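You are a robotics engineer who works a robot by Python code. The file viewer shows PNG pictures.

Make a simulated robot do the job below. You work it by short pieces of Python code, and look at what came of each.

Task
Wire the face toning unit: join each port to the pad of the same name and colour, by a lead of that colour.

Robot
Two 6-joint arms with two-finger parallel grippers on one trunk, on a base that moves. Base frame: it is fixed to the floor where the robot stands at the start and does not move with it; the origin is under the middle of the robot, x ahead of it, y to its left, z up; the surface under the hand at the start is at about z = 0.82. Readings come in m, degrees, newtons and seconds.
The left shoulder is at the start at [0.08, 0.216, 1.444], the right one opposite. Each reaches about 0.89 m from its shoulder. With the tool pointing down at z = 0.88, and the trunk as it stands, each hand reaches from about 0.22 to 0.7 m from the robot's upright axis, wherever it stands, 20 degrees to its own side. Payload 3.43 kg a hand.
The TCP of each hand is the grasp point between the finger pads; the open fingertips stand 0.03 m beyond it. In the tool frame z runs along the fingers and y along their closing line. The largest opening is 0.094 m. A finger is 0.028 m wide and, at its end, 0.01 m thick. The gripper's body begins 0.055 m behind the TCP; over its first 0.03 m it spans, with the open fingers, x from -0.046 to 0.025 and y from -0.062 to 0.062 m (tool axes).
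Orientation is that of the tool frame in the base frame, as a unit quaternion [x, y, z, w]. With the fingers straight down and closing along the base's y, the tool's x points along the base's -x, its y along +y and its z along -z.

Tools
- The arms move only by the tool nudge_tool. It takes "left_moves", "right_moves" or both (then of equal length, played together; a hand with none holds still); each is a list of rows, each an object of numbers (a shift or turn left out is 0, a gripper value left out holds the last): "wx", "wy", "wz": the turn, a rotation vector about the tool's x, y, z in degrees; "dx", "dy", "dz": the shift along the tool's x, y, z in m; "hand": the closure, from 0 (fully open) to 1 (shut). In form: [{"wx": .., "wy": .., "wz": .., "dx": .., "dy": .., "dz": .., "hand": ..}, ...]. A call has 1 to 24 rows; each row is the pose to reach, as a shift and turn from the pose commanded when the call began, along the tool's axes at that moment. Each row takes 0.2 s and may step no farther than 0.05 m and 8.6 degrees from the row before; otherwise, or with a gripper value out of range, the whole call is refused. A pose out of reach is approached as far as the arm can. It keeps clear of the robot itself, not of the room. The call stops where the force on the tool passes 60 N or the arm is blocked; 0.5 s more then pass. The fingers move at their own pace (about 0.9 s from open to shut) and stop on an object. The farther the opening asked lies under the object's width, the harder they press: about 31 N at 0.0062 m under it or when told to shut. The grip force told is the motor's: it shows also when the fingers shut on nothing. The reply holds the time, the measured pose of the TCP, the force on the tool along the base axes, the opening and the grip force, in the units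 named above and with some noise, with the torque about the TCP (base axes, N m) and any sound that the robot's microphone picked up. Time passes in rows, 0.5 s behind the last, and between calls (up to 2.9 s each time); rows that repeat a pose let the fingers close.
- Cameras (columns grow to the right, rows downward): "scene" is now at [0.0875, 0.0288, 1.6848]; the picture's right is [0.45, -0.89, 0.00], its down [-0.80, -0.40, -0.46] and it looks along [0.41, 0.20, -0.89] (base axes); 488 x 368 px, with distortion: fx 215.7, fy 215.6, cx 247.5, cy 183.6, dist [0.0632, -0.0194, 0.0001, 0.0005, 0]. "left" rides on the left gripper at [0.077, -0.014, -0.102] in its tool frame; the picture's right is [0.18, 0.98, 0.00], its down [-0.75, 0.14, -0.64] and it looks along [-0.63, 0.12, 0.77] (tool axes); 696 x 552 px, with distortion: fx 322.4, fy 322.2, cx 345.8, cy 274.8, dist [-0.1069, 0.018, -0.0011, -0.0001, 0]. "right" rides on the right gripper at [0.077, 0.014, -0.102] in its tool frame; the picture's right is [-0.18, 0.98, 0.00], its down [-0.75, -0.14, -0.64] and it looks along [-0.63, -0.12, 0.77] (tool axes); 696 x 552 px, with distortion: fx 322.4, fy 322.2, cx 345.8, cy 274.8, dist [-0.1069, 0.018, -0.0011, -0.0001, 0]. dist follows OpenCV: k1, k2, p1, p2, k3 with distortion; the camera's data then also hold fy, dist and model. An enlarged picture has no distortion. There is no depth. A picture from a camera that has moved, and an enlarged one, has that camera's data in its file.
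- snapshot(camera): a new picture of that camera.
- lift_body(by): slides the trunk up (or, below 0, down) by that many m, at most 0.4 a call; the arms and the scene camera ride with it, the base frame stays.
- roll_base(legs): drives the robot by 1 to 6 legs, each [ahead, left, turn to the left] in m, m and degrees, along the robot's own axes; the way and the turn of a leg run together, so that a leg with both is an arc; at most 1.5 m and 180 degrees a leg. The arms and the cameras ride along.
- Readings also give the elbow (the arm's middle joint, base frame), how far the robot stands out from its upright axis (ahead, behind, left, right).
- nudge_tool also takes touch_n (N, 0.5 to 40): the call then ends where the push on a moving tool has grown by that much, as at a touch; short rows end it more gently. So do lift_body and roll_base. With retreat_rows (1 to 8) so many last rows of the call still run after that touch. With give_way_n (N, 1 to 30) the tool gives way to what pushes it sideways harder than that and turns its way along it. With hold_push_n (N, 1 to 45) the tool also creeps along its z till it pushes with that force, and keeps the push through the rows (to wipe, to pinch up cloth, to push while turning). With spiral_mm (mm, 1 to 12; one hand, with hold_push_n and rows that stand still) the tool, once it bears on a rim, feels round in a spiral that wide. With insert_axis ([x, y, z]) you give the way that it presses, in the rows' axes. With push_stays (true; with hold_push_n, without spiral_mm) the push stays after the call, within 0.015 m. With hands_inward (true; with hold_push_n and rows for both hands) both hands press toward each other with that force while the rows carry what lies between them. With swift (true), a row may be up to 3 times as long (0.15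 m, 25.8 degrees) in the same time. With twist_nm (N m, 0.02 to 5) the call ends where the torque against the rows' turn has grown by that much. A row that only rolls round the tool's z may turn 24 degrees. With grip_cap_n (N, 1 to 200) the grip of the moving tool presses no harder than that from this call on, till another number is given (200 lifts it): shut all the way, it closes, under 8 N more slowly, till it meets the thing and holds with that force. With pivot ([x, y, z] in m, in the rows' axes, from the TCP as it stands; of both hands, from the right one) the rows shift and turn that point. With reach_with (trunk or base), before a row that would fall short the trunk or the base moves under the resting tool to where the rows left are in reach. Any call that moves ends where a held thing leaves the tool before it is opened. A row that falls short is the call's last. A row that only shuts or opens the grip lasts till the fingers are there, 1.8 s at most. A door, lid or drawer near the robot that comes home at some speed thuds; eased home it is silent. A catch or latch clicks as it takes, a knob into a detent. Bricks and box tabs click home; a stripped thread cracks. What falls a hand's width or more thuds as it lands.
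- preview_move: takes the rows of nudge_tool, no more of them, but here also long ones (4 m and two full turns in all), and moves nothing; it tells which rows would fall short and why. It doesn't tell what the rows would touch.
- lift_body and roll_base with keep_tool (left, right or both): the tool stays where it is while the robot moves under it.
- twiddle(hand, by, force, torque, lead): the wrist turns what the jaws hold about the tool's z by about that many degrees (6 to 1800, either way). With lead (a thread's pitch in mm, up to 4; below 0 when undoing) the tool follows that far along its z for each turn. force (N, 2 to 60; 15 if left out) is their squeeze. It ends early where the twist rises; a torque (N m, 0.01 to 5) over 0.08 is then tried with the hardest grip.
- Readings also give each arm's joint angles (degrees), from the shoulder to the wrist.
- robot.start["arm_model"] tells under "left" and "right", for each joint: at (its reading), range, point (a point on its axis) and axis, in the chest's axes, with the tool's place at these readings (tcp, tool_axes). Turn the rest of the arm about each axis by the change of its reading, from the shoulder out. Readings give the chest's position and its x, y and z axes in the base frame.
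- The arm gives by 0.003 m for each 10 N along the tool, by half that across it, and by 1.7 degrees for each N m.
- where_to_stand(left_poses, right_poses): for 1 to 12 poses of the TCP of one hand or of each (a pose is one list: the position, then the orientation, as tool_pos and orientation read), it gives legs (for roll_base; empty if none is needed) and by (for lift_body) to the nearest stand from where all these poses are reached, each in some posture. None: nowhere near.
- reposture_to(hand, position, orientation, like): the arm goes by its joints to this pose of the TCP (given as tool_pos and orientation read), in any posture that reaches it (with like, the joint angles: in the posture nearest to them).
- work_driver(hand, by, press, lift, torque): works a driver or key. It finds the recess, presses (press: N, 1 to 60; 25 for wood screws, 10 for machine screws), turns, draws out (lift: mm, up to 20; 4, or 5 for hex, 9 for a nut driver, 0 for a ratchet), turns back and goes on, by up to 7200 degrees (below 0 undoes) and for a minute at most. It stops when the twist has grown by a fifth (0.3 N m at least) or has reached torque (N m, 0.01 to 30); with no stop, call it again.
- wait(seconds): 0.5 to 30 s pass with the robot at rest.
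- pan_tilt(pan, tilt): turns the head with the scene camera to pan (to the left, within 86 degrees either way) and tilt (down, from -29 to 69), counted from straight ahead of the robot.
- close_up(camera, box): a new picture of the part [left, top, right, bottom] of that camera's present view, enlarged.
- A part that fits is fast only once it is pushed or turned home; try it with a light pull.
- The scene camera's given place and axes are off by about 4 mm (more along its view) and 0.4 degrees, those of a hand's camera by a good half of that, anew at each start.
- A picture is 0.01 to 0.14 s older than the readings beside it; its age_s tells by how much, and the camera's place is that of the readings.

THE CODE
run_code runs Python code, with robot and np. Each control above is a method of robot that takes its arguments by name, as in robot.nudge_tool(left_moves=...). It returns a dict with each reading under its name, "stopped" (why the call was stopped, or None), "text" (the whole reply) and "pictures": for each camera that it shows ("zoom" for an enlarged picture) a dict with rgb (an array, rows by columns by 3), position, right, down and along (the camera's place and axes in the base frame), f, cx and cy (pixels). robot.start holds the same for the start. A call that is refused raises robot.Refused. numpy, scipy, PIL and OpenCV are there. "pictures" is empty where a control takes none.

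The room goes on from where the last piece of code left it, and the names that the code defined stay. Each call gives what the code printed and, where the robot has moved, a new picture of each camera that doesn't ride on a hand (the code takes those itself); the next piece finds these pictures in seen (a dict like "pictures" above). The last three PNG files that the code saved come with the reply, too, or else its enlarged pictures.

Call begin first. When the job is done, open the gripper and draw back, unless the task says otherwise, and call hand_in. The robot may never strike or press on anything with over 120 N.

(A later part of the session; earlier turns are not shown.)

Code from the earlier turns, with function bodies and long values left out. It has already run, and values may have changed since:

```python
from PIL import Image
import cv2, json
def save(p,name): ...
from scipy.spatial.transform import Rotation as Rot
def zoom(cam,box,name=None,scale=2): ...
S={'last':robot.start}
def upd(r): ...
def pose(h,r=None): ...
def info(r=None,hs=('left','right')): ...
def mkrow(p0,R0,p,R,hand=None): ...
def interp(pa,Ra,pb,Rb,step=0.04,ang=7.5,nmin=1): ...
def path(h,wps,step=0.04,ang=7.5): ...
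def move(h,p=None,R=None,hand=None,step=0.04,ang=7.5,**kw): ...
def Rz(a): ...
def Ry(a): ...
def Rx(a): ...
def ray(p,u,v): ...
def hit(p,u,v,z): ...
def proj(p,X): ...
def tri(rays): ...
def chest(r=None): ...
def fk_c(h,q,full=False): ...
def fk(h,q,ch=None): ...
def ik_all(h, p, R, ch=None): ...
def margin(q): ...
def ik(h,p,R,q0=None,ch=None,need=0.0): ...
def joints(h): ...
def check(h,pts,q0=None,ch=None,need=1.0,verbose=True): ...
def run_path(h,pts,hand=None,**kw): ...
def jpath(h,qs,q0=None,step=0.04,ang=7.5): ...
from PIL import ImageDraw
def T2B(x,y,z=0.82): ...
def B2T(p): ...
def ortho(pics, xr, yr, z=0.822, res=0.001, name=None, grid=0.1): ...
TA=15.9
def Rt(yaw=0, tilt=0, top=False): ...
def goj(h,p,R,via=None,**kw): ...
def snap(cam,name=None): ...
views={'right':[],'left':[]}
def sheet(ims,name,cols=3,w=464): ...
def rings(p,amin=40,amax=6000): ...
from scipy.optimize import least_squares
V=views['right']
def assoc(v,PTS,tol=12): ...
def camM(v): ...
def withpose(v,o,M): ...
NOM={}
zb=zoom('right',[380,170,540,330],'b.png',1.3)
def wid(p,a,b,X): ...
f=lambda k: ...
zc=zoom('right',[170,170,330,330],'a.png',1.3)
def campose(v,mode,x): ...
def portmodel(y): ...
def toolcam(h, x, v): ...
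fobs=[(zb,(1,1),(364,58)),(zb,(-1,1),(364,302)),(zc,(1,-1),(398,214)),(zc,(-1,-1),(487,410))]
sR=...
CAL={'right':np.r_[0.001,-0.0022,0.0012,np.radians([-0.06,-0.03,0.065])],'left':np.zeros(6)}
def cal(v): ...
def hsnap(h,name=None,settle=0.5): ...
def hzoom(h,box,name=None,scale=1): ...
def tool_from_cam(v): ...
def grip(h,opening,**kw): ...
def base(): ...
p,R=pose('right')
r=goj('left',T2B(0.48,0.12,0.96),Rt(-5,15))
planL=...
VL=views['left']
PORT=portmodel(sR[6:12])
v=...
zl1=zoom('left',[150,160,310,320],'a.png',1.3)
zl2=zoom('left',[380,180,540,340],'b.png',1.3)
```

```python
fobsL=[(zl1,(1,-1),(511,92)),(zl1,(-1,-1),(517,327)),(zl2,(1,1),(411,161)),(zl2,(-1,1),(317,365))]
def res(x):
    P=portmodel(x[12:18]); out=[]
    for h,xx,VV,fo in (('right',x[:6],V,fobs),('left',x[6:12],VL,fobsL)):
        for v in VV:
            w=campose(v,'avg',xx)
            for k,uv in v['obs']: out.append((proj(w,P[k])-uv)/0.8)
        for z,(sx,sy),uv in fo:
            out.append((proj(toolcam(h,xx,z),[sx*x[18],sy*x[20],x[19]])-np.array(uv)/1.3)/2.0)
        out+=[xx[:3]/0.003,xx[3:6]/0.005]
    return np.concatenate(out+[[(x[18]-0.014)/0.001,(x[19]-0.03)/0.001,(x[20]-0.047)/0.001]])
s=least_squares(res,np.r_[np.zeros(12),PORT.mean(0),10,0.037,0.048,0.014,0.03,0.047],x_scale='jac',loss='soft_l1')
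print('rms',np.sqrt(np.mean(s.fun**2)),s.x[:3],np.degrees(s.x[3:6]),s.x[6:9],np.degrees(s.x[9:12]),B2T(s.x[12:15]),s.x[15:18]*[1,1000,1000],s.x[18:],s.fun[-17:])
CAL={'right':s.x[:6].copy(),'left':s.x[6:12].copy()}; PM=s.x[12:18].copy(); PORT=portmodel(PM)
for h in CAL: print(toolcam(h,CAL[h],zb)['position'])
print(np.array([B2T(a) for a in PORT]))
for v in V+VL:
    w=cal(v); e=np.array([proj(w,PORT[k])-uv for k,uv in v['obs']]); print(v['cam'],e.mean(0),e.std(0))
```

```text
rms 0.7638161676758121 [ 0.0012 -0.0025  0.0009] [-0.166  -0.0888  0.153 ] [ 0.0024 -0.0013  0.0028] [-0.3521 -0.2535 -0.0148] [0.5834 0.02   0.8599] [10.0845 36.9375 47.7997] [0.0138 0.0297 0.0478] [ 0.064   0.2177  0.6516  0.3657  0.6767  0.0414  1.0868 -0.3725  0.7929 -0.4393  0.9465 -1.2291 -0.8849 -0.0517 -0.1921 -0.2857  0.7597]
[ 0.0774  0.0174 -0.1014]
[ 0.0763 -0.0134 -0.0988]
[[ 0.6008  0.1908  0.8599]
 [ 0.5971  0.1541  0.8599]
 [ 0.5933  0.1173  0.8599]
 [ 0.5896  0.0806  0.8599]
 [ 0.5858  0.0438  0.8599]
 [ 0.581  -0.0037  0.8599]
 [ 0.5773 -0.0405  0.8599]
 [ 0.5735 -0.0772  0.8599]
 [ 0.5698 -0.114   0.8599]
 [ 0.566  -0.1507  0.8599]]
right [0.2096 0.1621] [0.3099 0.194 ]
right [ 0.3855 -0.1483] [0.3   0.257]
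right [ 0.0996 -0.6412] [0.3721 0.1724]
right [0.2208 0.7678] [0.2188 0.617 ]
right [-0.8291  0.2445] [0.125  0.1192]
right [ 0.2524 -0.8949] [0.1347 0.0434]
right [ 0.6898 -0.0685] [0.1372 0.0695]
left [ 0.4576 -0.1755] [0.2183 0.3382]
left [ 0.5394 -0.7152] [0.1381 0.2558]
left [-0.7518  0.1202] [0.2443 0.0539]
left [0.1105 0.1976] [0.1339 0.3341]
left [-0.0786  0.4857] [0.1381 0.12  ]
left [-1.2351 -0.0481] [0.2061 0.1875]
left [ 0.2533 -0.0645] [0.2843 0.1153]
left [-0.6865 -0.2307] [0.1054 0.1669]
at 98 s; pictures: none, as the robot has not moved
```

```python
PR_,PL_,PIN=0.00575,0.027,0.013
ZT=0.820; ZP=ZT+PR_
def cmask(im,col):
    im=np.asarray(im).astype(np.float32); r,g,b=im[...,0],im[...,1],im[...,2]
    if col=='red': return ((r-np.maximum(g,b))/(r+25)).clip(0,1)
    return (((b-r)/(b+25))*np.clip((b-60)/40,0,1)).clip(0,1)
def find_plugs(pics,xr,yr,z=ZP,res=0.0005,name=None):
    om=ortho(pics,xr,yr,z,res); out=[]
    g=om.astype(np.float32).max(2)
    for col in ('red','blue'):
        m=(cmask(om,col)>0.27).astype(np.uint8)
        m=cv2.morphologyEx(m,cv2.MORPH_CLOSE,np.ones((3,3)))
        k=int(0.0085/res)|1; mo=cv2.morphologyEx(m,cv2.MORPH_OPEN,cv2.getStructuringElement(cv2.MORPH_ELLIPSE,(k,k)))
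        n,lab,st,cen=cv2.connectedComponentsWithStats(mo)
        for i in range(1,n):
            A=st[i,4]*res*res*1e6
            if not 200<A<700: continue
            vv,uu=np.nonzero(lab==i); c=np.array([uu.mean(),vv.mean()]); w,E=np.linalg.eigh(np.cov(np.stack([uu,vv]))); a=E[:,1]
            L=np.sqrt(12*w[1])*res
            if not 0.02<L<0.045 or w[1]/w[0]<1.8: continue
            def samp(s):
                q=[c+a*s*(L/2+t)/res for t in np.arange(0.003,0.024,0.001)]
                q=[(int(round(b[1])),int(round(b[0]))) for b in q]; q=[b for b in q if 0<=b[0]<g.shape[0] and 0<=b[1]<g.shape[1]]
                if len(q)<15: return 0
                return np.mean([g[b]<60 for b in q[:6]])+np.mean([m[b] for b in q[11:]])
            if samp(1)>samp(-1): a=-a
            cT=np.array([xr[1]-c[1]*res,yr[1]-c[0]*res,z]); yaw=np.degrees(np.arctan2(-a[0],-a[1]))
            out.append(dict(col=col,c=cT,yaw=yaw))
    if name:
        I=Image.fromarray(om); d=ImageDraw.Draw(I)
        for i,o in enumerate(out):
            u=(yr[1]-o['c'][1])/res; v=(xr[1]-o['c'][0])/res; t=np.radians(o['yaw'])
            d.line([u,v,u-np.sin(t)*0.04/res,v-np.cos(t)*0.04/res],fill=(0,255,0)); d.text((u+8,v+8),str(i),fill=(0,0,0))
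        I.save(name)
    return out
def axis_of(yaw,pitch=0): return Rz(TA+yaw)@Ry(-pitch)@np.array([1,0,0.])
def hull(v,c,a,r=None,L=None):
    r=r or PR_; L=L or PL_
    e1=np.cross(a,[0.1,0.2,1]); e1/=np.linalg.norm(e1); e2=np.cross(a,e1); t=np.linspace(0,2*np.pi,48,endpoint=False)
    ring=np.outer(np.cos(t),e1)*r+np.outer(np.sin(t),e2)*r
    uv=proj(v,np.vstack([c+a*L/2+ring,c-a*L/2+ring])).astype(np.float32)
    return cv2.convexHull(uv)[:,0]
def edge_pts(v,col,c,a,rng):
    H=hull(v,c,a); M=v.setdefault('m'+col,cv2.GaussianBlur(cmask(v['rgb'],col),(0,0),0.8))
    seg=np.roll(H,-1,0)-H; ln=np.linalg.norm(seg,axis=1); cum=np.r_[0,np.cumsum(ln)]; cen=H.mean(0); out=[]
    sc=v['f']/((c-v['position'])@v['along'])
    for s_ in np.linspace(0,cum[-1],70,endpoint=False):
        i=np.searchsorted(cum,s_,'right')-1; p=H[i]+seg[i]*(s_-cum[i])/ln[i]; n=np.array([seg[i][1],-seg[i][0]])/ln[i]
        if n@(p-cen)<0: n=-n
        ts=np.linspace(-rng*sc,rng*sc,41); q=(p+np.outer(ts,n)).astype(np.float32)
        val=cv2.remap(M,q[:,0][None],q[:,1][None],cv2.INTER_LINEAR)[0]
        gd=val[:-3]-val[3:]; j=int(gd.argmax())
        if gd[j]>0.08 and val[:j+1].max()>0.3 and val[j+1:].min()<0.25: out.append(p+n*(ts[j]+ts[j+3])/2)
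    return np.array(out),sc
def fit_plug(vs,col,c,yaw,pitch=0,free=(0,1,3),name=None):
    x=np.r_[np.array(c,float)*1000,yaw,pitch]; free=list(free)
    for rng in (0.004,0.0025,0.0015):
        E=[edge_pts(v,col,T2B(*x[:3]/1000),axis_of(*x[3:]),rng) for v in vs]
        x0=x.copy()
        def res(y):
            xx=x0.copy(); xx[free]+=y-10; out=[]
            for v,(e,sc) in zip(vs,E):
                H=hull(v,T2B(*xx[:3]/1000),axis_of(*xx[3:]))
                out+=[cv2.pointPolygonTest(H,(float(p[0]),float(p[1])),True)/sc*1000 for p in e]
            return np.r_[out,(y-10)*0.02]
        s=least_squares(res,np.full(len(free),10.0),diff_step=0.005,loss='cauchy',f_scale=0.3); x=x0.copy(); x[free]+=s.x-10
    q=dict(col=col,c=x[:3]/1000,yaw=x[3],pitch=x[4],n=sum(len(e) for e,_ in E),err=float(np.median(np.abs(s.fun))))
    if name: sheet([draw_plug(v,q) for v in vs],name,cols=len(vs),w=500)
    return q
def draw_plug(v,q,half=0.045):
    c=T2B(*q['c']); a=axis_of(q['yaw'],q.get('pitch',0)); uv=proj(v,c); sc=v['f']/((c-v['position'])@v['along']); hw=half*sc; k=500/(2*hw)
    A=np.array([[k,0,250-k*uv[0]],[0,k,200-k*uv[1]]]); im=cv2.warpAffine(np.asarray(v['rgb']).astype(np.uint8),A,(500,400),flags=cv2.INTER_CUBIC)
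    tf=lambda p:np.atleast_2d(p)@A[:,:2].T+A[:,2]
    cv2.polylines(im,[np.int32(tf(hull(v,c,a)).round())],True,(0,255,0),1)
    cv2.circle(im,tuple(int(t) for t in tf(proj(v,c+a*(PL_/2+PIN)))[0].round()),2,(0,255,0),-1)
    return im
def survey(name='a.png',xr=(0.25,1.05),yr=(-0.70,0.65),res=0.0011,z=ZP):
    ps=snap('scene'); G=np.array([T2B(x,y,z) for x in np.linspace(*xr,12) for y in np.linspace(*yr,12)]); uv=proj(ps,G)
    l,t=np.maximum(uv.min(0),0); r_,b=np.minimum(uv.max(0),[488,368]); tl=[]
    nx=int(np.ceil((r_-l)/105)); ny=int(np.ceil((b-t)/78))
    for i in range(nx):
        for j in range(ny):
            cx=l+(r_-l)*(i+.5)/nx; cy=t+(b-t)*(j+.5)/ny; L=np.clip(cx-60,0,368); T=np.clip(cy-45,0,278)
            tl.append(robot.close_up(camera='scene',box=[int(L),int(T),int(L)+120,int(T)+90])['pictures']['zoom'])
    ortho(tl,xr,yr,z,res,name); return tl
move('left',T2B(0.44,0.2,0.95),Rt(0,0))
run_path('left',jpath('left',[[20,10,0,100,0,-108,0],[80,10,0,100,0,-108,0]]))
tl=survey('a.png')
PLG=find_plugs(tl,(0.3,1.0),(-0.66,0.6),res=0.0007)
for o in PLG: print(o)
```

```text
{'col': 'red', 'c': array([ 0.7486, -0.5393,  0.8257]), 'yaw': np.float64(-131.0561079586909)}
{'col': 'red', 'c': array([ 0.7189, -0.5127,  0.8257]), 'yaw': np.float64(-133.10821198839238)}
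{'col': 'red', 'c': array([ 0.6292, -0.263 ,  0.8257]), 'yaw': np.float64(-17.059160982125466)}
{'col': 'red', 'c': array([ 0.6181, -0.3013,  0.8257]), 'yaw': np.float64(-17.511045824855834)}
{'col': 'red', 'c': array([ 0.5919, -0.4346,  0.8257]), 'yaw': np.float64(-64.5868924815214)}
{'col': 'red', 'c': array([ 0.555 , -0.4504,  0.8257]), 'yaw': np.float64(-65.18888049377168)}
{'col': 'red', 'c': array([ 0.5266, -0.0213,  0.8257]), 'yaw': np.float64(96.25924158625003)}
{'col': 'red', 'c': array([ 0.487 , -0.0255,  0.8257]), 'yaw': np.float64(97.38680060598693)}
{'col': 'red', 'c': array([0.409 , 0.2352, 0.8257]), 'yaw': np.float64(-88.01588859199279)}
{'col': 'red', 'c': array([0.3694, 0.2321, 0.8257]), 'yaw': np.float64(-85.88218753753318)}
{'col': 'blue', 'c': array([ 0.8911, -0.4896,  0.8257]), 'yaw': np.float64(-53.74041007964821)}
{'col': 'blue', 'c': array([ 0.8585, -0.5126,  0.8257]), 'yaw': np.float64(-54.04874678784449)}
{'col': 'blue', 'c': array([0.733 , 0.3388, 0.8257]), 'yaw': np.float64(-137.32070175364868)}
{'col': 'blue', 'c': array([0.7059, 0.3684, 0.8257]), 'yaw': np.float64(-137.29020878923143)}
{'col': 'blue', 'c': array([ 0.6988, -0.403 ,  0.8257]), 'yaw': np.float64(-163.07114288354686)}
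{'col': 'blue', 'c': array([ 0.6869, -0.3652,  0.8257]), 'yaw': np.float64(-163.45139863718947)}
{'col': 'blue', 'c': array([ 0.4568, -0.3867,  0.8257]), 'yaw': np.float64(-81.7491835877056)}
{'col': 'blue', 'c': array([0.4404, 0.0489, 0.8257]), 'yaw': np.float64(-118.49708651486479)}
{'col': 'blue', 'c': array([ 0.4173, -0.3918,  0.8257]), 'yaw': np.float64(-81.97608461163405)}
{'col': 'blue', 'c': array([0.4057, 0.0689, 0.8257]), 'yaw': np.float64(-119.63874057570816)}
at 103 s; pictures: scene, a.png
```

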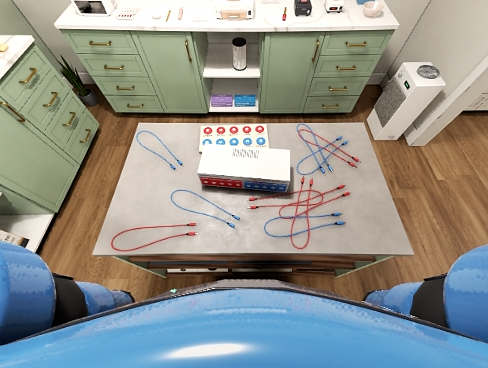

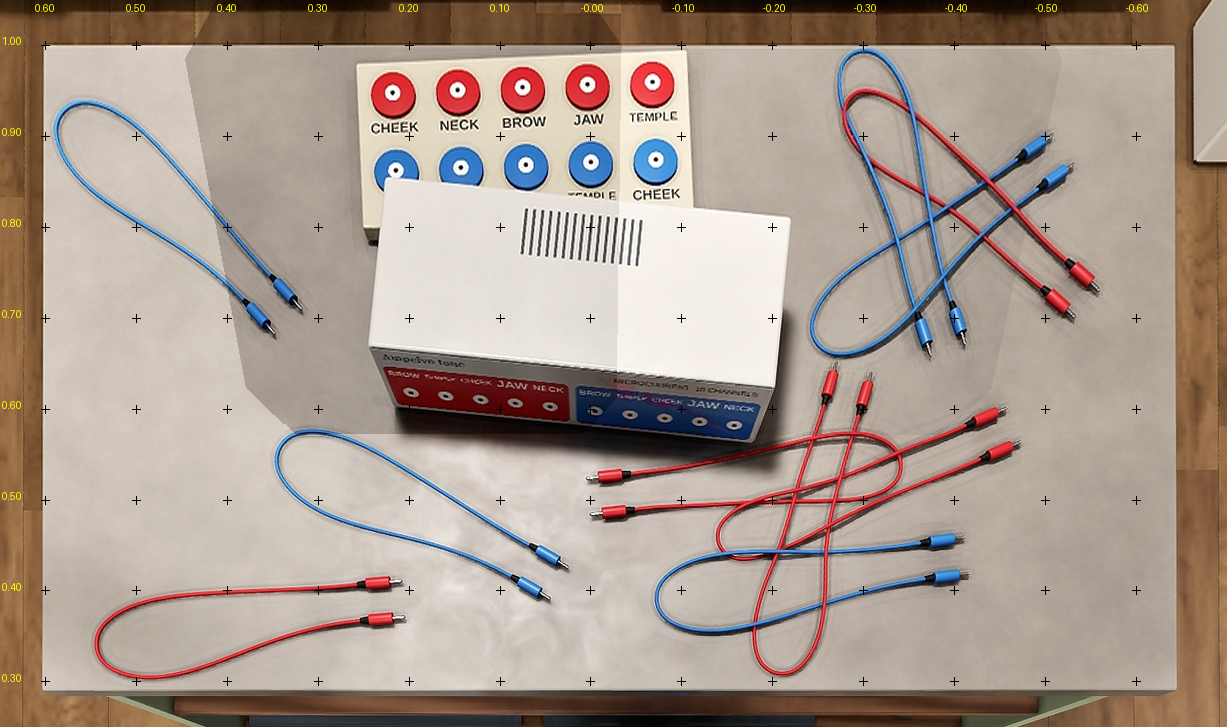

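```python
def fine(h,p,R,n=2,tol=0.0004,**kw):
    for i in range(n):
        p0,R0=pose(h)
        if i and np.linalg.norm(p0-p)<tol and Rot.from_matrix(R0.T@R).magnitude()<0.004: break
        pts=interp(p0,R0,np.array(p),R,0.02,6)+[(np.array(p),R)]
        r=run_path(h,pts,**kw)
        if r['stopped'] or r.get('short'): break
    return r
def zoom_on(h,X,half=0.05,name=None):
    v=hsnap(h,settle=0); uv=proj(v,X); sc=v['f']/((X-v['position'])@v['along']); w=max(58,half*sc*1.26); hh=w/1.261
    cx=np.clip(uv[0],w,696-w); cy=np.clip(uv[1],hh,552-hh)
    return hzoom(h,[cx-w,cy-hh,cx+w,cy+hh],name)
def look_plug(h,q,name='a.png',free=(0,1,3),redetect=True):
    upd(robot.wait(seconds=0.5))
    z=zoom_on(h,T2B(*q['c']))
    if redetect:
        c=q['c']; F=[o for o in find_plugs([z],(c[0]-0.06,c[0]+0.06),(c[1]-0.06,c[1]+0.06),z=c[2]) if o['col']==q['col']]
        if F:
            o=min(F,key=lambda o:np.linalg.norm(o['c']-c))
            if np.linalg.norm(o['c']-c)<0.02:
                dy=(o['yaw']-q['yaw']+90)%180-90; q=dict(q,c=o['c'],yaw=q['yaw']+dy)
    f=fit_plug([z],q['col'],q['c'],q['yaw'],q.get('pitch',0),free=free,name=name); f['view']=z
    print('plug',f['col'],f['c'],'yaw %.1f pitch %.1f n %d err %.2f'%(f['yaw'],f['pitch'],f['n'],f['err']))
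    return f
h='left'; q=PLG[8]
grip(h,0.06)
goj(h,T2B(q['c'][0],q['c'][1],0.93),Rt(q['yaw'],0),via=[[20,10,0,100,0,-108,-40]])
move(h,T2B(q['c'][0],q['c'][1],0.89),Rt(q['yaw'],0))
f=look_plug(h,q); hsnap(h,'l.png',0); info(hs=[h])
```

```text
q [   3.4042   -4.0112    0.      107.211     0.     -103.1998  -91.3576] zmin 0.930
plug red [0.4117 0.2348 0.8257] yaw -84.4 pitch 0.0 n 49 err 0.12
t=111.4 stopped=None
 left p=[0.3282, 0.3382, 0.89] q=[0.59, 0.807, -0.002, 0.0] F=[0.7, -0.5, 0.7] M=[-0.04, 0.03, 0.01] open=0.0601 g=0.0 j=[3.5, -4.4, 0.0, 100.1, 0.0, -95.8, -91.6]
at 111 s; pictures: scene, a.png, l.png
```

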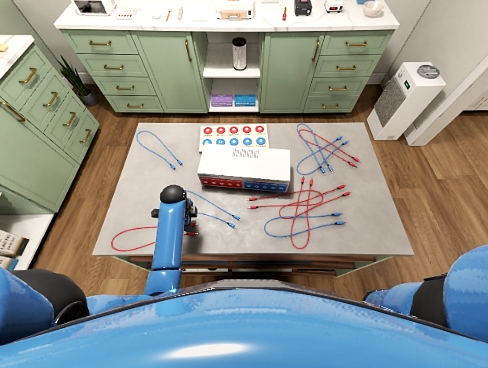

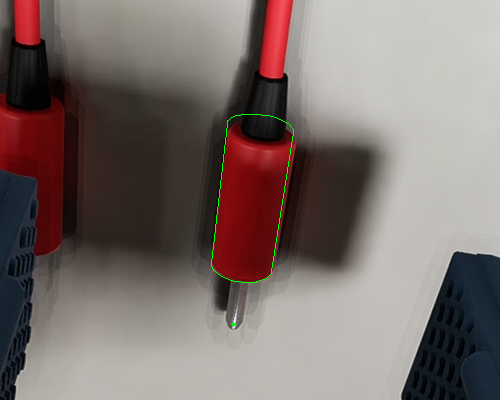

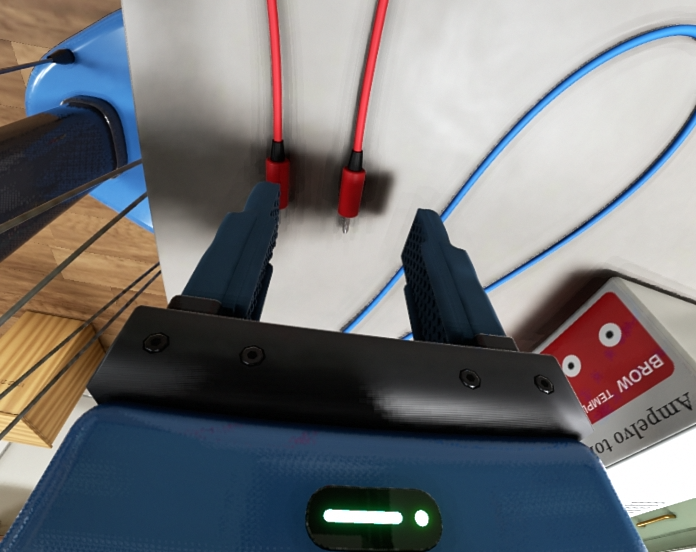

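```python
PL_,PIN=0.0255,0.014
f=fit_plug([f['view']],'red',f['c'],f['yaw'],name='b.png'); print(f)
HELD={}
def truepose(h,settle=0.5):
    v=hsnap(h,settle=settle); return tool_from_cam(v)
def pick_top(h,f,ahead=0.0045,flip=False,opening=0.028,zt=ZT):
    a=axis_of(f['yaw']); c=T2B(*f['c']); R=Rt(f['yaw']+(180 if flip else 0),0)
    p=c-a*ahead; p[2]=zt+0.031
    grip(h,opening)
    fine(h,p+[0,0,0.018],R)
    pt,Rtrue=truepose(h,0); off=pt-pose(h)[0]
    r=run_path(h,interp(*pose(h),p-off,R,step=0.004),touch_n=5)
    if r['stopped']: return None
    pt,Rtrue=truepose(h,0.5)
    r=grip(h,0.0)
    r=upd(robot.wait(seconds=0.5))
    cl=Rtrue.T@(c-pt); al=Rtrue.T@a; print('in hand c',cl,'axis',al,'open',r[h+'_opening'],'g',r[h+'_gripper_force'],'F',r[h+'_mean force'])
    cl[1]=0; al[1]=0; al/=np.linalg.norm(al)
    HELD[h]=dict(col=f['col'],c=cl,a=al)
    return r
pick_top(h,f)
move(h,pose(h)[0]+[0,0,0.04],step=0.015)
v=hsnap(h,'l.png'); info(hs=[h])
p,R=pose(h); z=zoom_on(h,p+R@HELD[h]['c'],name='a.png')
```

```text
{'col': 'red', 'c': array([0.4118, 0.2341, 0.8257]), 'yaw': np.float64(-84.26340994015867), 'pitch': np.float64(0.0), 'n': 49, 'err': 0.10202328624619116}
in hand c [-0.0042 -0.0004  0.0261] axis [-1.      0.0041 -0.0019] open 0.0111 g 30.8 F [0.02, -0.23, 0.0]
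t=118.7 stopped=None
 left p=[0.3307, 0.3435, 0.8921] q=[0.563, 0.826, -0.002, -0.001] F=[-0.2, -0.4, -0.3] M=[0.02, 0.02, -0.03] open=0.0111 g=31.2 j=[4.1, -3.7, 0.0, 99.9, 0.0, -96.3, -88.5]
at 119 s; pictures: scene, b.png, l.png, a.png
```

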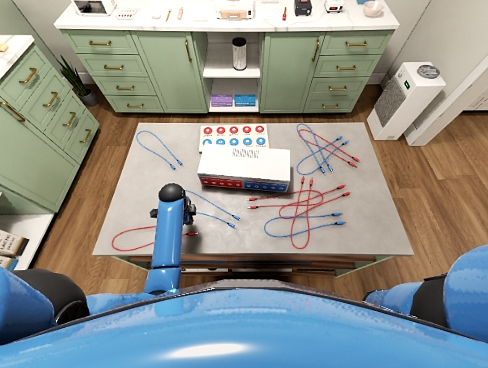

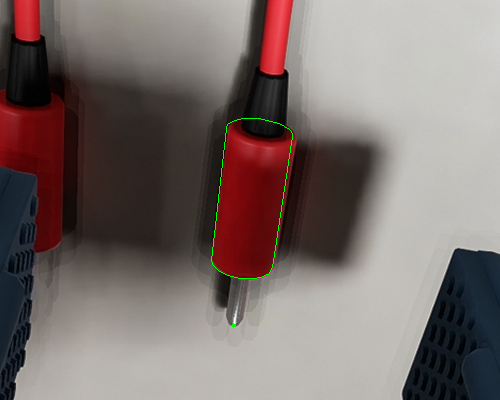

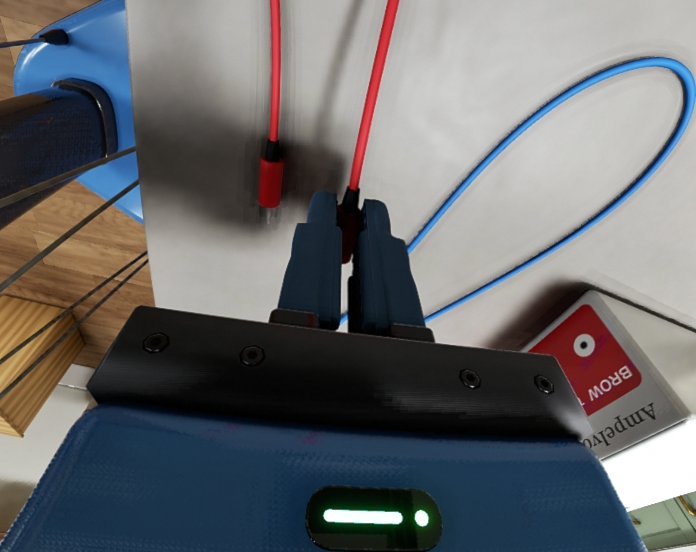

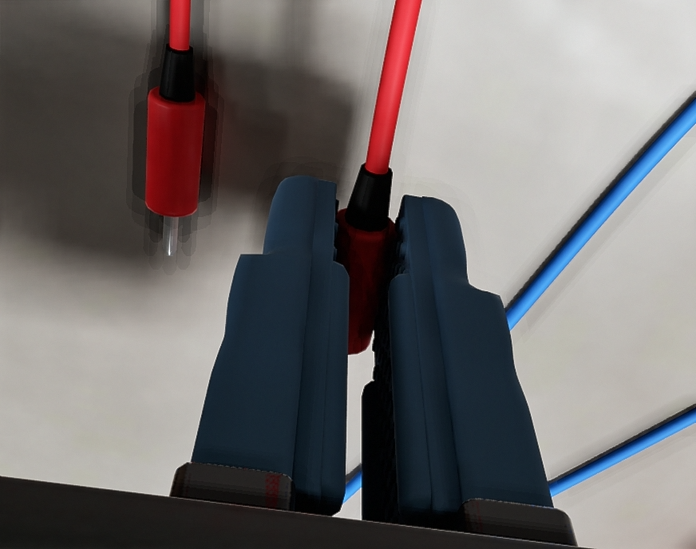

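```python
def port_axis(): return Rz(PM[3])@np.array([1,0,0.])
def port_pose(h,k,gap):
    # tool pose with the pin's tip 'gap' before port k
    H=HELD[h]; n=port_axis(); R=Rt(PM[3]-TA,0)
    al=H['a']; ang=np.arctan2(al[2],-al[0])   # axis dips toward +z
    R=R@Rot.from_rotvec([0,-ang,0]).as_matrix()
    assert (R@al)@n>0.9999
    tip=H['c']+al*(PL_/2+PIN)
    return PORT[k]-n*gap-R@tip,R
p,R=port_pose(h,0,0.025)
pts=path(h,[(p+[0,0,0.02]-port_axis()*0.03,R),(p,R)],step=0.02); print(check(h,pts))
run_path(h,pts); fine(h,p,R)
goj('right',T2B(0.49,0.02,0.93),Rt(80,30),via=[[20,10,0,100,0,-108,0]])
move('right',T2B(0.49,0.04,0.895),Rt(80,33))
vr=hsnap('right','r.png'); vl=hsnap('left','l.png',0); info()
pt,Rr=tool_from_cam(vl); zr=zoom_on('right',pt+Rr@HELD[h]['c'],name='a.png')
```

```text
[ -2.2656  18.2363   0.      71.1803  -0.0013 -89.5214  -3.4875]
q [-19.0508   9.2903   0.      86.5228  26.2645 -81.1647 -61.727 ] zmin 0.930
t=130.5 stopped=None
 left p=[0.4693, 0.3409, 0.8847] q=[-0.088, 0.996, -0.001, 0.0] F=[-0.1, -0.3, -1.1] M=[0.02, -0.03, -0.01] open=0.0111 g=31.3 j=[-2.2, 18.3, 0.0, 70.9, 0.0, -89.2, -3.6]
 right p=[0.4591, 0.1732, 0.8953] q=[0.711, -0.643, -0.211, -0.191] F=[-0.5, -0.3, 0.3] M=[-0.02, -0.01, 0.0] open=0.0301 g=0.1 j=[-20.7, 10.1, 0.0, 78.2, 29.5, -72.3, -64.3]
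at 131 s; pictures: scene, r.png, l.png, a.png
```

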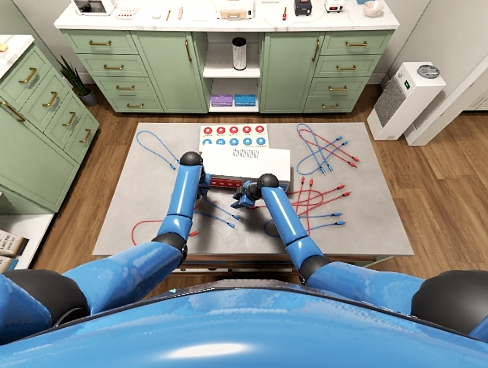

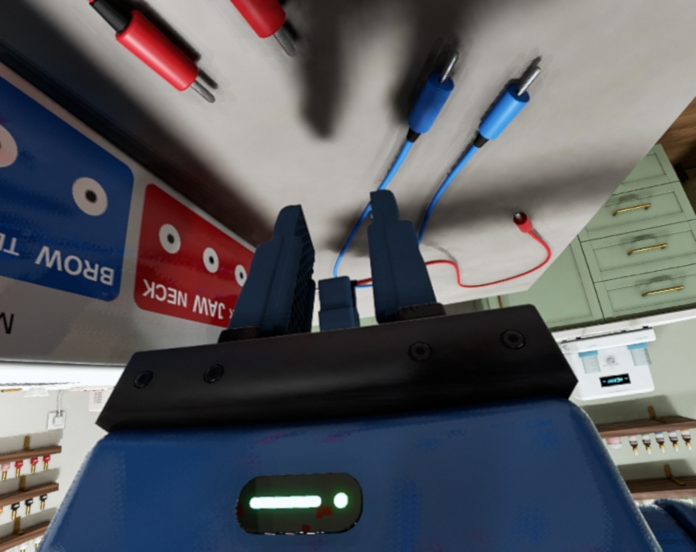

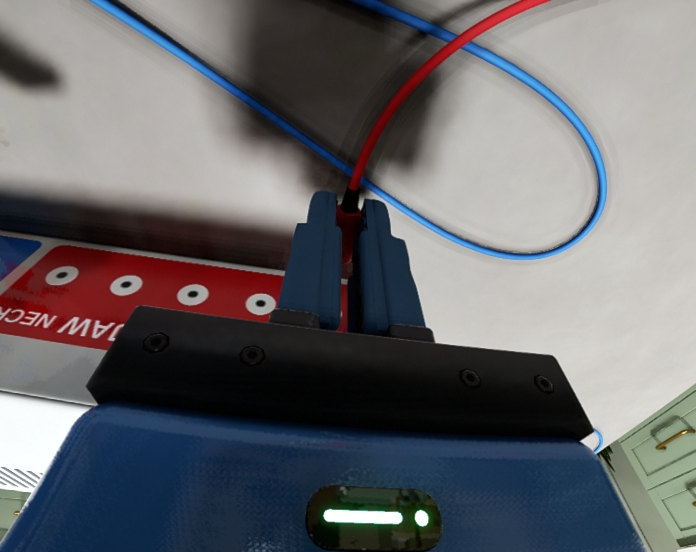

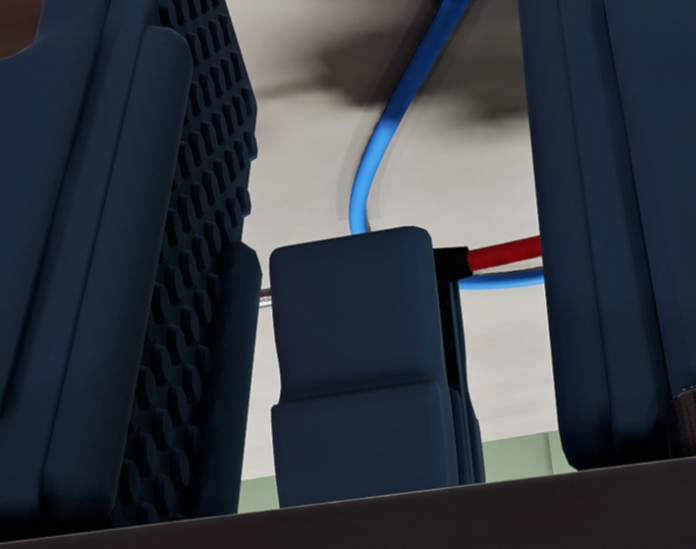

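```python
grip('right',0.094)
def mark(v,pts,name,scale=1):
    im=np.asarray(v['rgb']).astype(np.uint8).copy()
    if scale!=1: im=cv2.resize(im,None,fx=scale,fy=scale,interpolation=cv2.INTER_CUBIC)
    for X in pts:
        u=(proj(v,X)+.5)*scale-.5; cv2.drawMarker(im,(int(round(u[0])),int(round(u[1]))),(0,255,0),cv2.MARKER_CROSS,7,1)
    if name: Image.fromarray(im).save(name)
    return im
def ring_fix(h,v=None,PTS=None,tol=10):
    # translation of the camera that best explains the rings
    v=v or hsnap(h); PTS=PORT if PTS is None else PTS
    v['rings']=rings(v); obs=assoc(v,PTS,tol)
    if len(obs)<2: print('only',len(obs),'rings'); return None,v
    o,M=camM(v)
    def res(x):
        w=withpose(v,o+x/1000,M); return np.r_[np.concatenate([(proj(w,PTS[k])-uv)/0.25 for k,uv in obs]),x/1.0]
    s=least_squares(res,np.zeros(3)); print('ring fix mm (table)',B2T(s.x),'rings',[k for k,_ in obs],'rms %.2f px'%(np.sqrt(np.mean(s.fun[:-3]**2))*0.25))
    return s.x/1000,v
def held_pts(h,pt,R):
    H=HELD[h]; return [pt+R@(H['c']+H['a']*s) for s in (PL_/2+PIN,PL_/2,-PL_/2,-PL_/2-0.010)]
d,vl=ring_fix('left'); pt,Rr=tool_from_cam(vl)
dr,vr=ring_fix('right')
tip=held_pts(h,pt+d,Rr)[0]; print('tip - port in unit frame',Rz(PM[3]).T@(tip-PORT[0])*1000)
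zr=zoom_on('right',tip,half=0.04); zr['position']=zr['position']+dr
mark(zr,held_pts(h,pt+d,Rr)+list(PORT[:3]),'a.png',1.5)
ps=snap('scene'); uv=proj(ps,tip); zs=zoom('scene',[uv[0]-40,uv[1]-30,uv[0]+41,uv[1]+31],'b.png',1.5)
```

```text
ring fix mm (table) [ 0.971  -2.0635  0.179 ] rings [4, 3, 2] rms 0.10 px
ring fix mm (table) [ 0.6038 -0.0981 -0.1505] rings [5, 4, 1, 0] rms 0.33 px
tip - port in unit frame [-24.6896   0.4553  -1.6468]
at 133 s; pictures: scene, a.png, b.png
```

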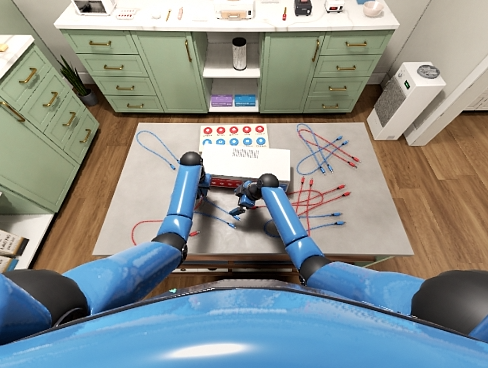

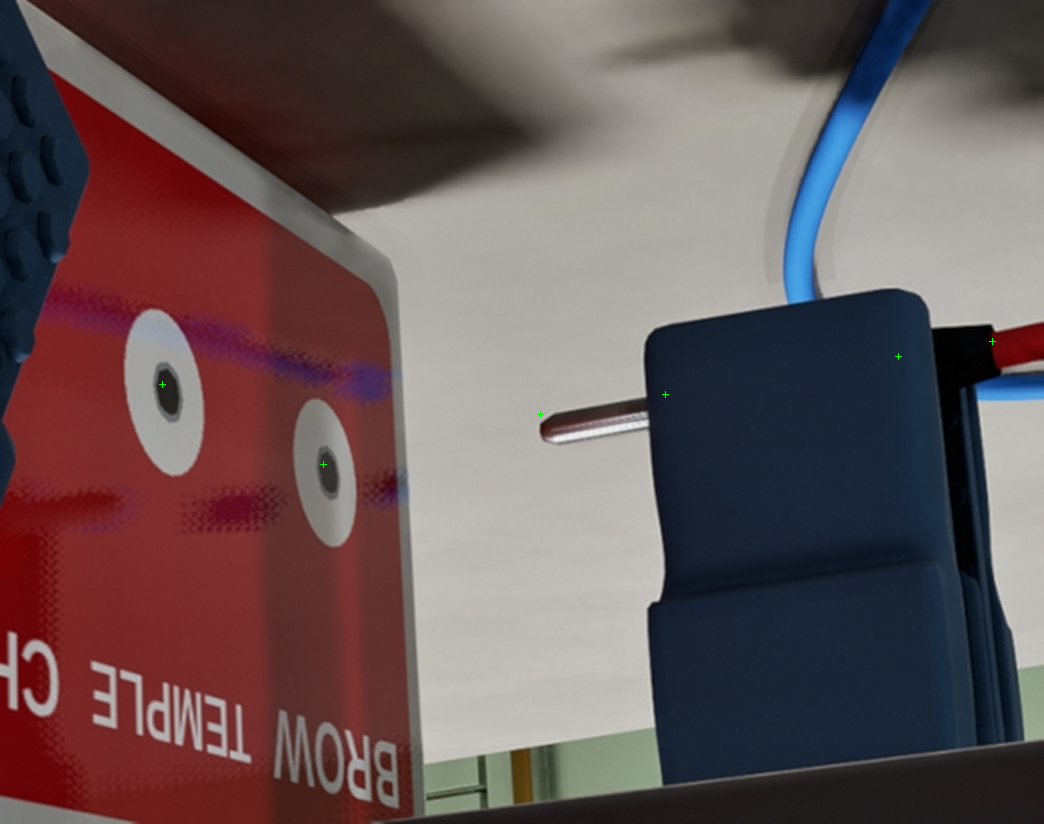

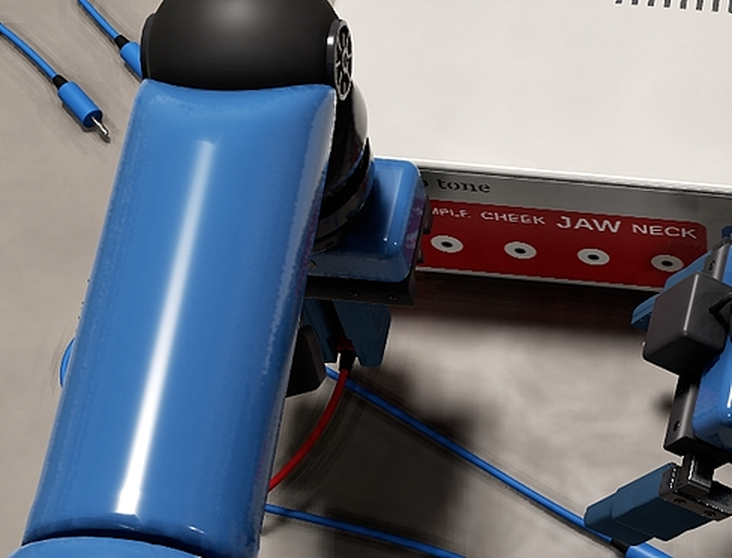

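```python
RU=Rz(PM[3])
def rel(h,d,n=1,rep=1,**kw):
    # small world-frame shift from the commanded pose
    R=pose(h)[1]; dl=R.T@np.array(d,float)
    rows=[dict(dx=float(dl[0]*k/n),dy=float(dl[1]*k/n),dz=float(dl[2]*k/n)) for k in list(range(1,n+1))+[n]*rep]
    r=upd(robot.nudge_tool(**{h+'_moves':rows},**kw))
    return r
rel(h,RU@np.array([0.0215,-0.0004,0.0007]),n=3)
d,vl=ring_fix('left'); pt,Rr=tool_from_cam(vl)
tip=held_pts(h,pt+d,Rr)[0]; print('tip - port in unit frame',RU.T@(tip-PORT[0])*1000)
zr=zoom_on('right',tip,half=0.03); zr['position']=zr['position']+dr
mark(zr,held_pts(h,pt+d,Rr)+list(PORT[:3]),'a.png',1.5); save(vl,'l.png')
```

```text
ring fix mm (table) [ 1.102  -0.3543 -0.4239] rings [4, 3, 2, 1] rms 0.14 px
tip - port in unit frame [-2.9466 -0.231  -1.7658]
at 134 s; pictures: scene, a.png, l.png
```

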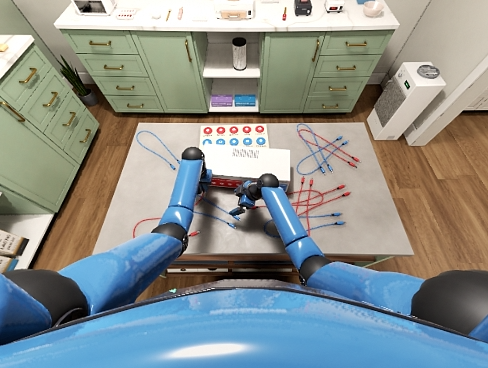

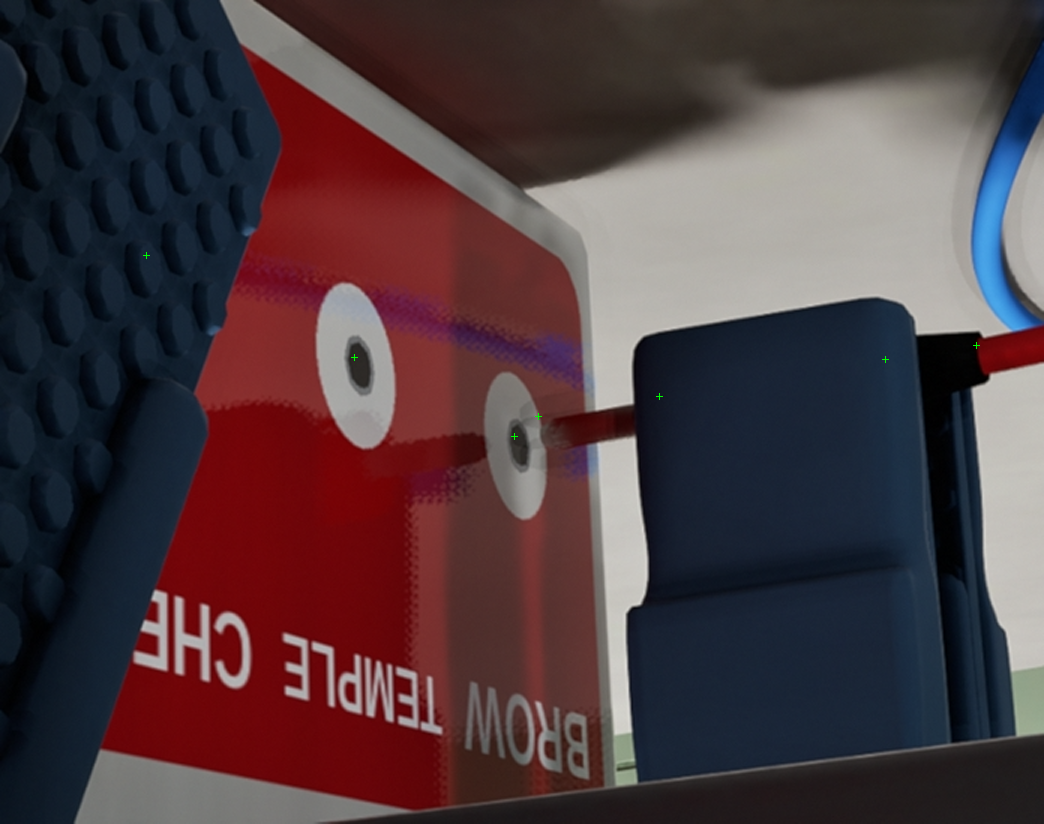

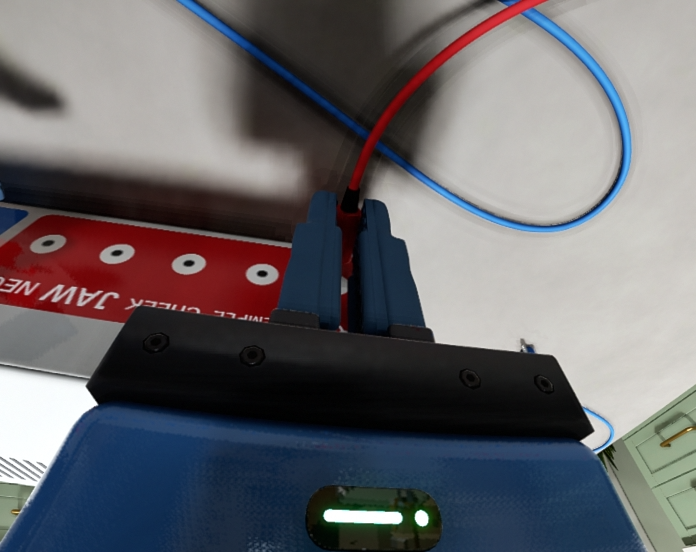

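```python
r=rel(h,RU@np.array([0,0.0002,0.0009]),rep=2); F0=np.array(r['left_mean force']); p0=pose(h)[0]; print(F0)
for i in range(12):
    r=rel(h,RU@np.array([0.0015,0,0]),rep=3); F=RU.T@(np.array(r['left_mean force'])-F0)
    print(i,RU.T@(pose(h)[0]-p0)*1000,F,r['left_moment'],[l for l in r['text'].split('\n') if 'sound' in l or 'click' in l or 'heard' in l])
    if abs(F[0])>9: break
d,vl=ring_fix('left'); pt,Rr=tool_from_cam(vl)
tip=held_pts(h,pt+d,Rr)[0]; print('tip - port in unit frame',RU.T@(tip-PORT[0])*1000)
zr=zoom_on('right',PORT[0],half=0.03); zr['position']=zr['position']+dr
mark(zr,held_pts(h,pt+d,Rr)+list(PORT[:3]),'a.png',1.5)
```

```text
[ 0.05  0.29 -0.08]
0 [ 0.9538 -1.49   -0.8   ] [-0.1453 -0.3601  0.1   ] [0.0, 0.02, -0.01] []
1 [ 2.6517 -1.081  -0.1   ] [ 0.0026 -0.2138 -0.27  ] [-0.01, -0.01, -0.02] []
2 [ 3.6494 -0.0396  0.    ] [0.0709 0.1702 0.04  ] [0.0, -0.01, -0.01] []
3 [ 5.2247 -0.3198 -0.1   ] [-1.4982  1.1704  0.08  ] [0.05, 0.01, 0.06] []
4 [ 5.6602  0.4153 -1.2   ] [-2.9015  1.8466  0.66  ] [0.02, 0.04, 0.09] []
5 [ 6.0474 -0.263   0.3   ] [-3.6964  1.7747  0.53  ] [0.05, 0.06, 0.07] []
6 [ 8.1325 -0.5322 -0.4   ] [-3.9418  1.8793  1.82  ] [0.11, 0.02, 0.07] []
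7 [ 9.0252 -0.0816 -0.4   ] [-3.1301  1.9888  1.79  ] [0.02, 0.05, 0.08] []
8 [10.2591  0.0037 -1.    ] [-5.2824  1.8231  1.48  ] [0.02, 0.1, 0.06] []
9 [10.688   0.1305 -1.    ] [-6.5579 -0.2658  2.15  ] [-0.01, 0.12, 0.0] []
10 [10.467  -0.5411 -0.7   ] [-8.4548 -0.0808  4.69  ] [-0.05, 0.08, 0.0] []
11 [10.9943 -0.4318 -0.7   ] [-10.4152  -1.0526   4.49  ] [0.01, 0.15, 0.0] []
ring fix mm (table) [ 1.4915 -0.3483  0.0085] rings [4, 3, 2, 1] rms 0.07 px
tip - port in unit frame [10.2882  0.3984 -1.4892]
at 146 s; pictures: scene, a.png
```

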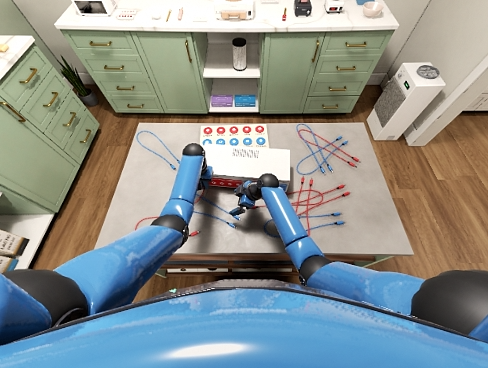

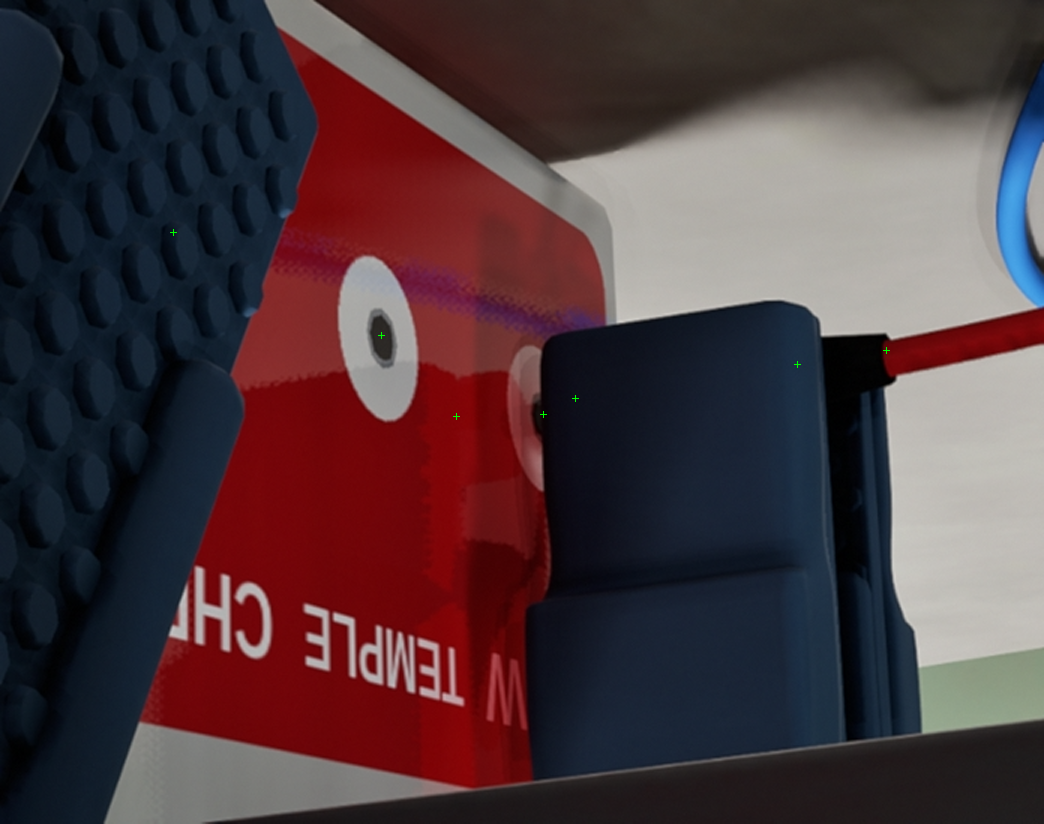

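```python
def feel(h,d,n=1,rep=3):
    r=rel(h,d,n=n,rep=rep); F=np.array(r[h+'_mean force'])
    ex=[l for l in r['text'].split('\n') if not any(l.startswith(s) for s in ('time_s','left_','right_','left joints','right joints','trunk','robot x','stands','chest','head'))]
    return r,F,ex
def depth(h,k):
    v=hsnap(h,settle=0); v['rings']=rings(v); obs=assoc(v,PORT,10); o,M=camM(v)
    def res(x):
        w=withpose(v,o+x/1000,M); return np.r_[np.concatenate([(proj(w,PORT[j])-uv)/0.25 for j,uv in obs]),x/1.0]
    d=least_squares(res,np.zeros(3)).x/1000 if len(obs)>=2 else np.zeros(3)
    pt,Rr=tool_from_cam(v); return RU.T@(held_pts(h,pt+d,Rr)[0]-PORT[k])*1000,len(obs)
for d in ([0,0,0.001],[0,-0.0003,0.001],[0,0,0.001]):
    r,F,ex=feel(h,RU@np.array(d)); print(RU.T@F,depth(h,0),ex)
    if F[2]<0.8: break
zr=zoom_on('right',PORT[0],half=0.03); zr['position']=zr['position']+dr
mark(zr,list(PORT[:3]),'a.png',1.5)
```

```text
[-8.7128 -0.6748  2.5   ] (array([10.3265,  0.3863, -1.5205]), 4) []
[-8.1042  0.8624  0.41  ] (array([10.1639,  0.4077, -1.6291]), 4) []
at 148 s; pictures: scene, a.png
```

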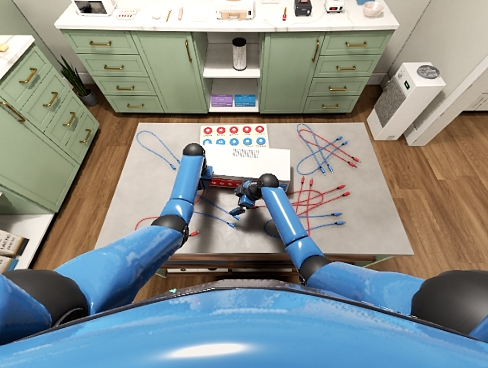

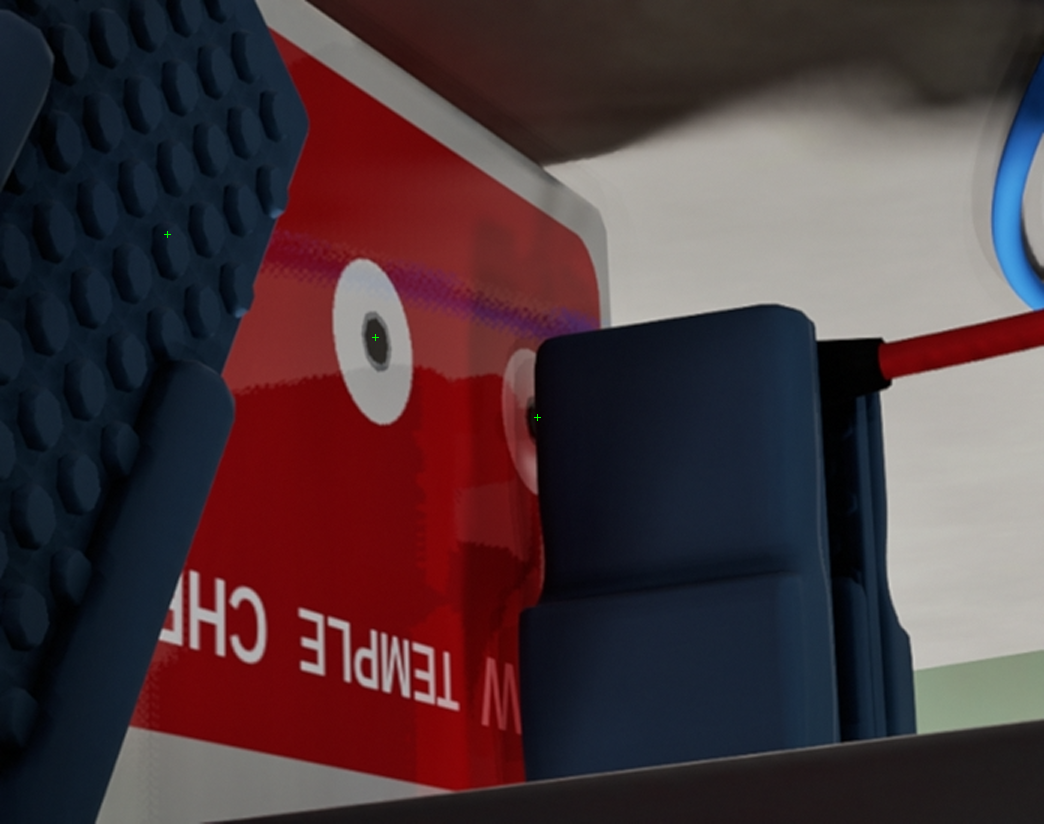

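```python
u0=rings(hsnap('right',settle=0))
for i in range(6):
    r,F,ex=feel(h,RU@np.array([0.0012,0,0.0004])); print(RU.T@F,r['left_moment'],depth(h,0),ex)
    if (RU.T@F)[0]<-15: break
u1=rings(hsnap('right',settle=0)); print(u0[:,:2],u1[:,:2])
zr=zoom_on('right',PORT[0],half=0.03); zr['position']=zr['position']+dr
mark(zr,list(PORT[:3]),'a.png',1.5)
```

```text
[-8.9845  2.7659 -1.05  ] [0.0, 0.26, 0.09] (array([10.2521,  0.3967, -1.6579]), 4) []
[-10.7962   1.7169  -0.56  ] [0.01, 0.31, 0.08] (array([10.3283,  0.3898, -1.6865]), 4) []
[-7.6068  2.917  -2.52  ] [0.0, 0.29, 0.06] (array([13.1389,  0.3634, -1.4955]), 4) ['heard: snap']
[-8.209   1.3584 -4.62  ] [-0.05, 0.3, 0.04] (array([14.2147,  0.3795, -1.2385]), 4) []
[-9.268   0.8865 -5.12  ] [-0.09, 0.33, -0.01] (array([14.3958,  0.3926, -1.2442]), 4) []
[-11.7542   3.1265  -3.85  ] [-0.01, 0.39, 0.04] (array([14.8023,  0.2718, -1.6665]), 4) []
[[ 87.3329 194.5669]
 [167.2953 236.8439]
 [ 70.3569 262.705 ]
 [261.7203 285.651 ]] [[ 86.0591 195.0611]
 [165.9272 237.3172]
 [ 69.0055 263.1214]
 [260.3412 286.0746]]
at 154 s; pictures: scene, a.png
```

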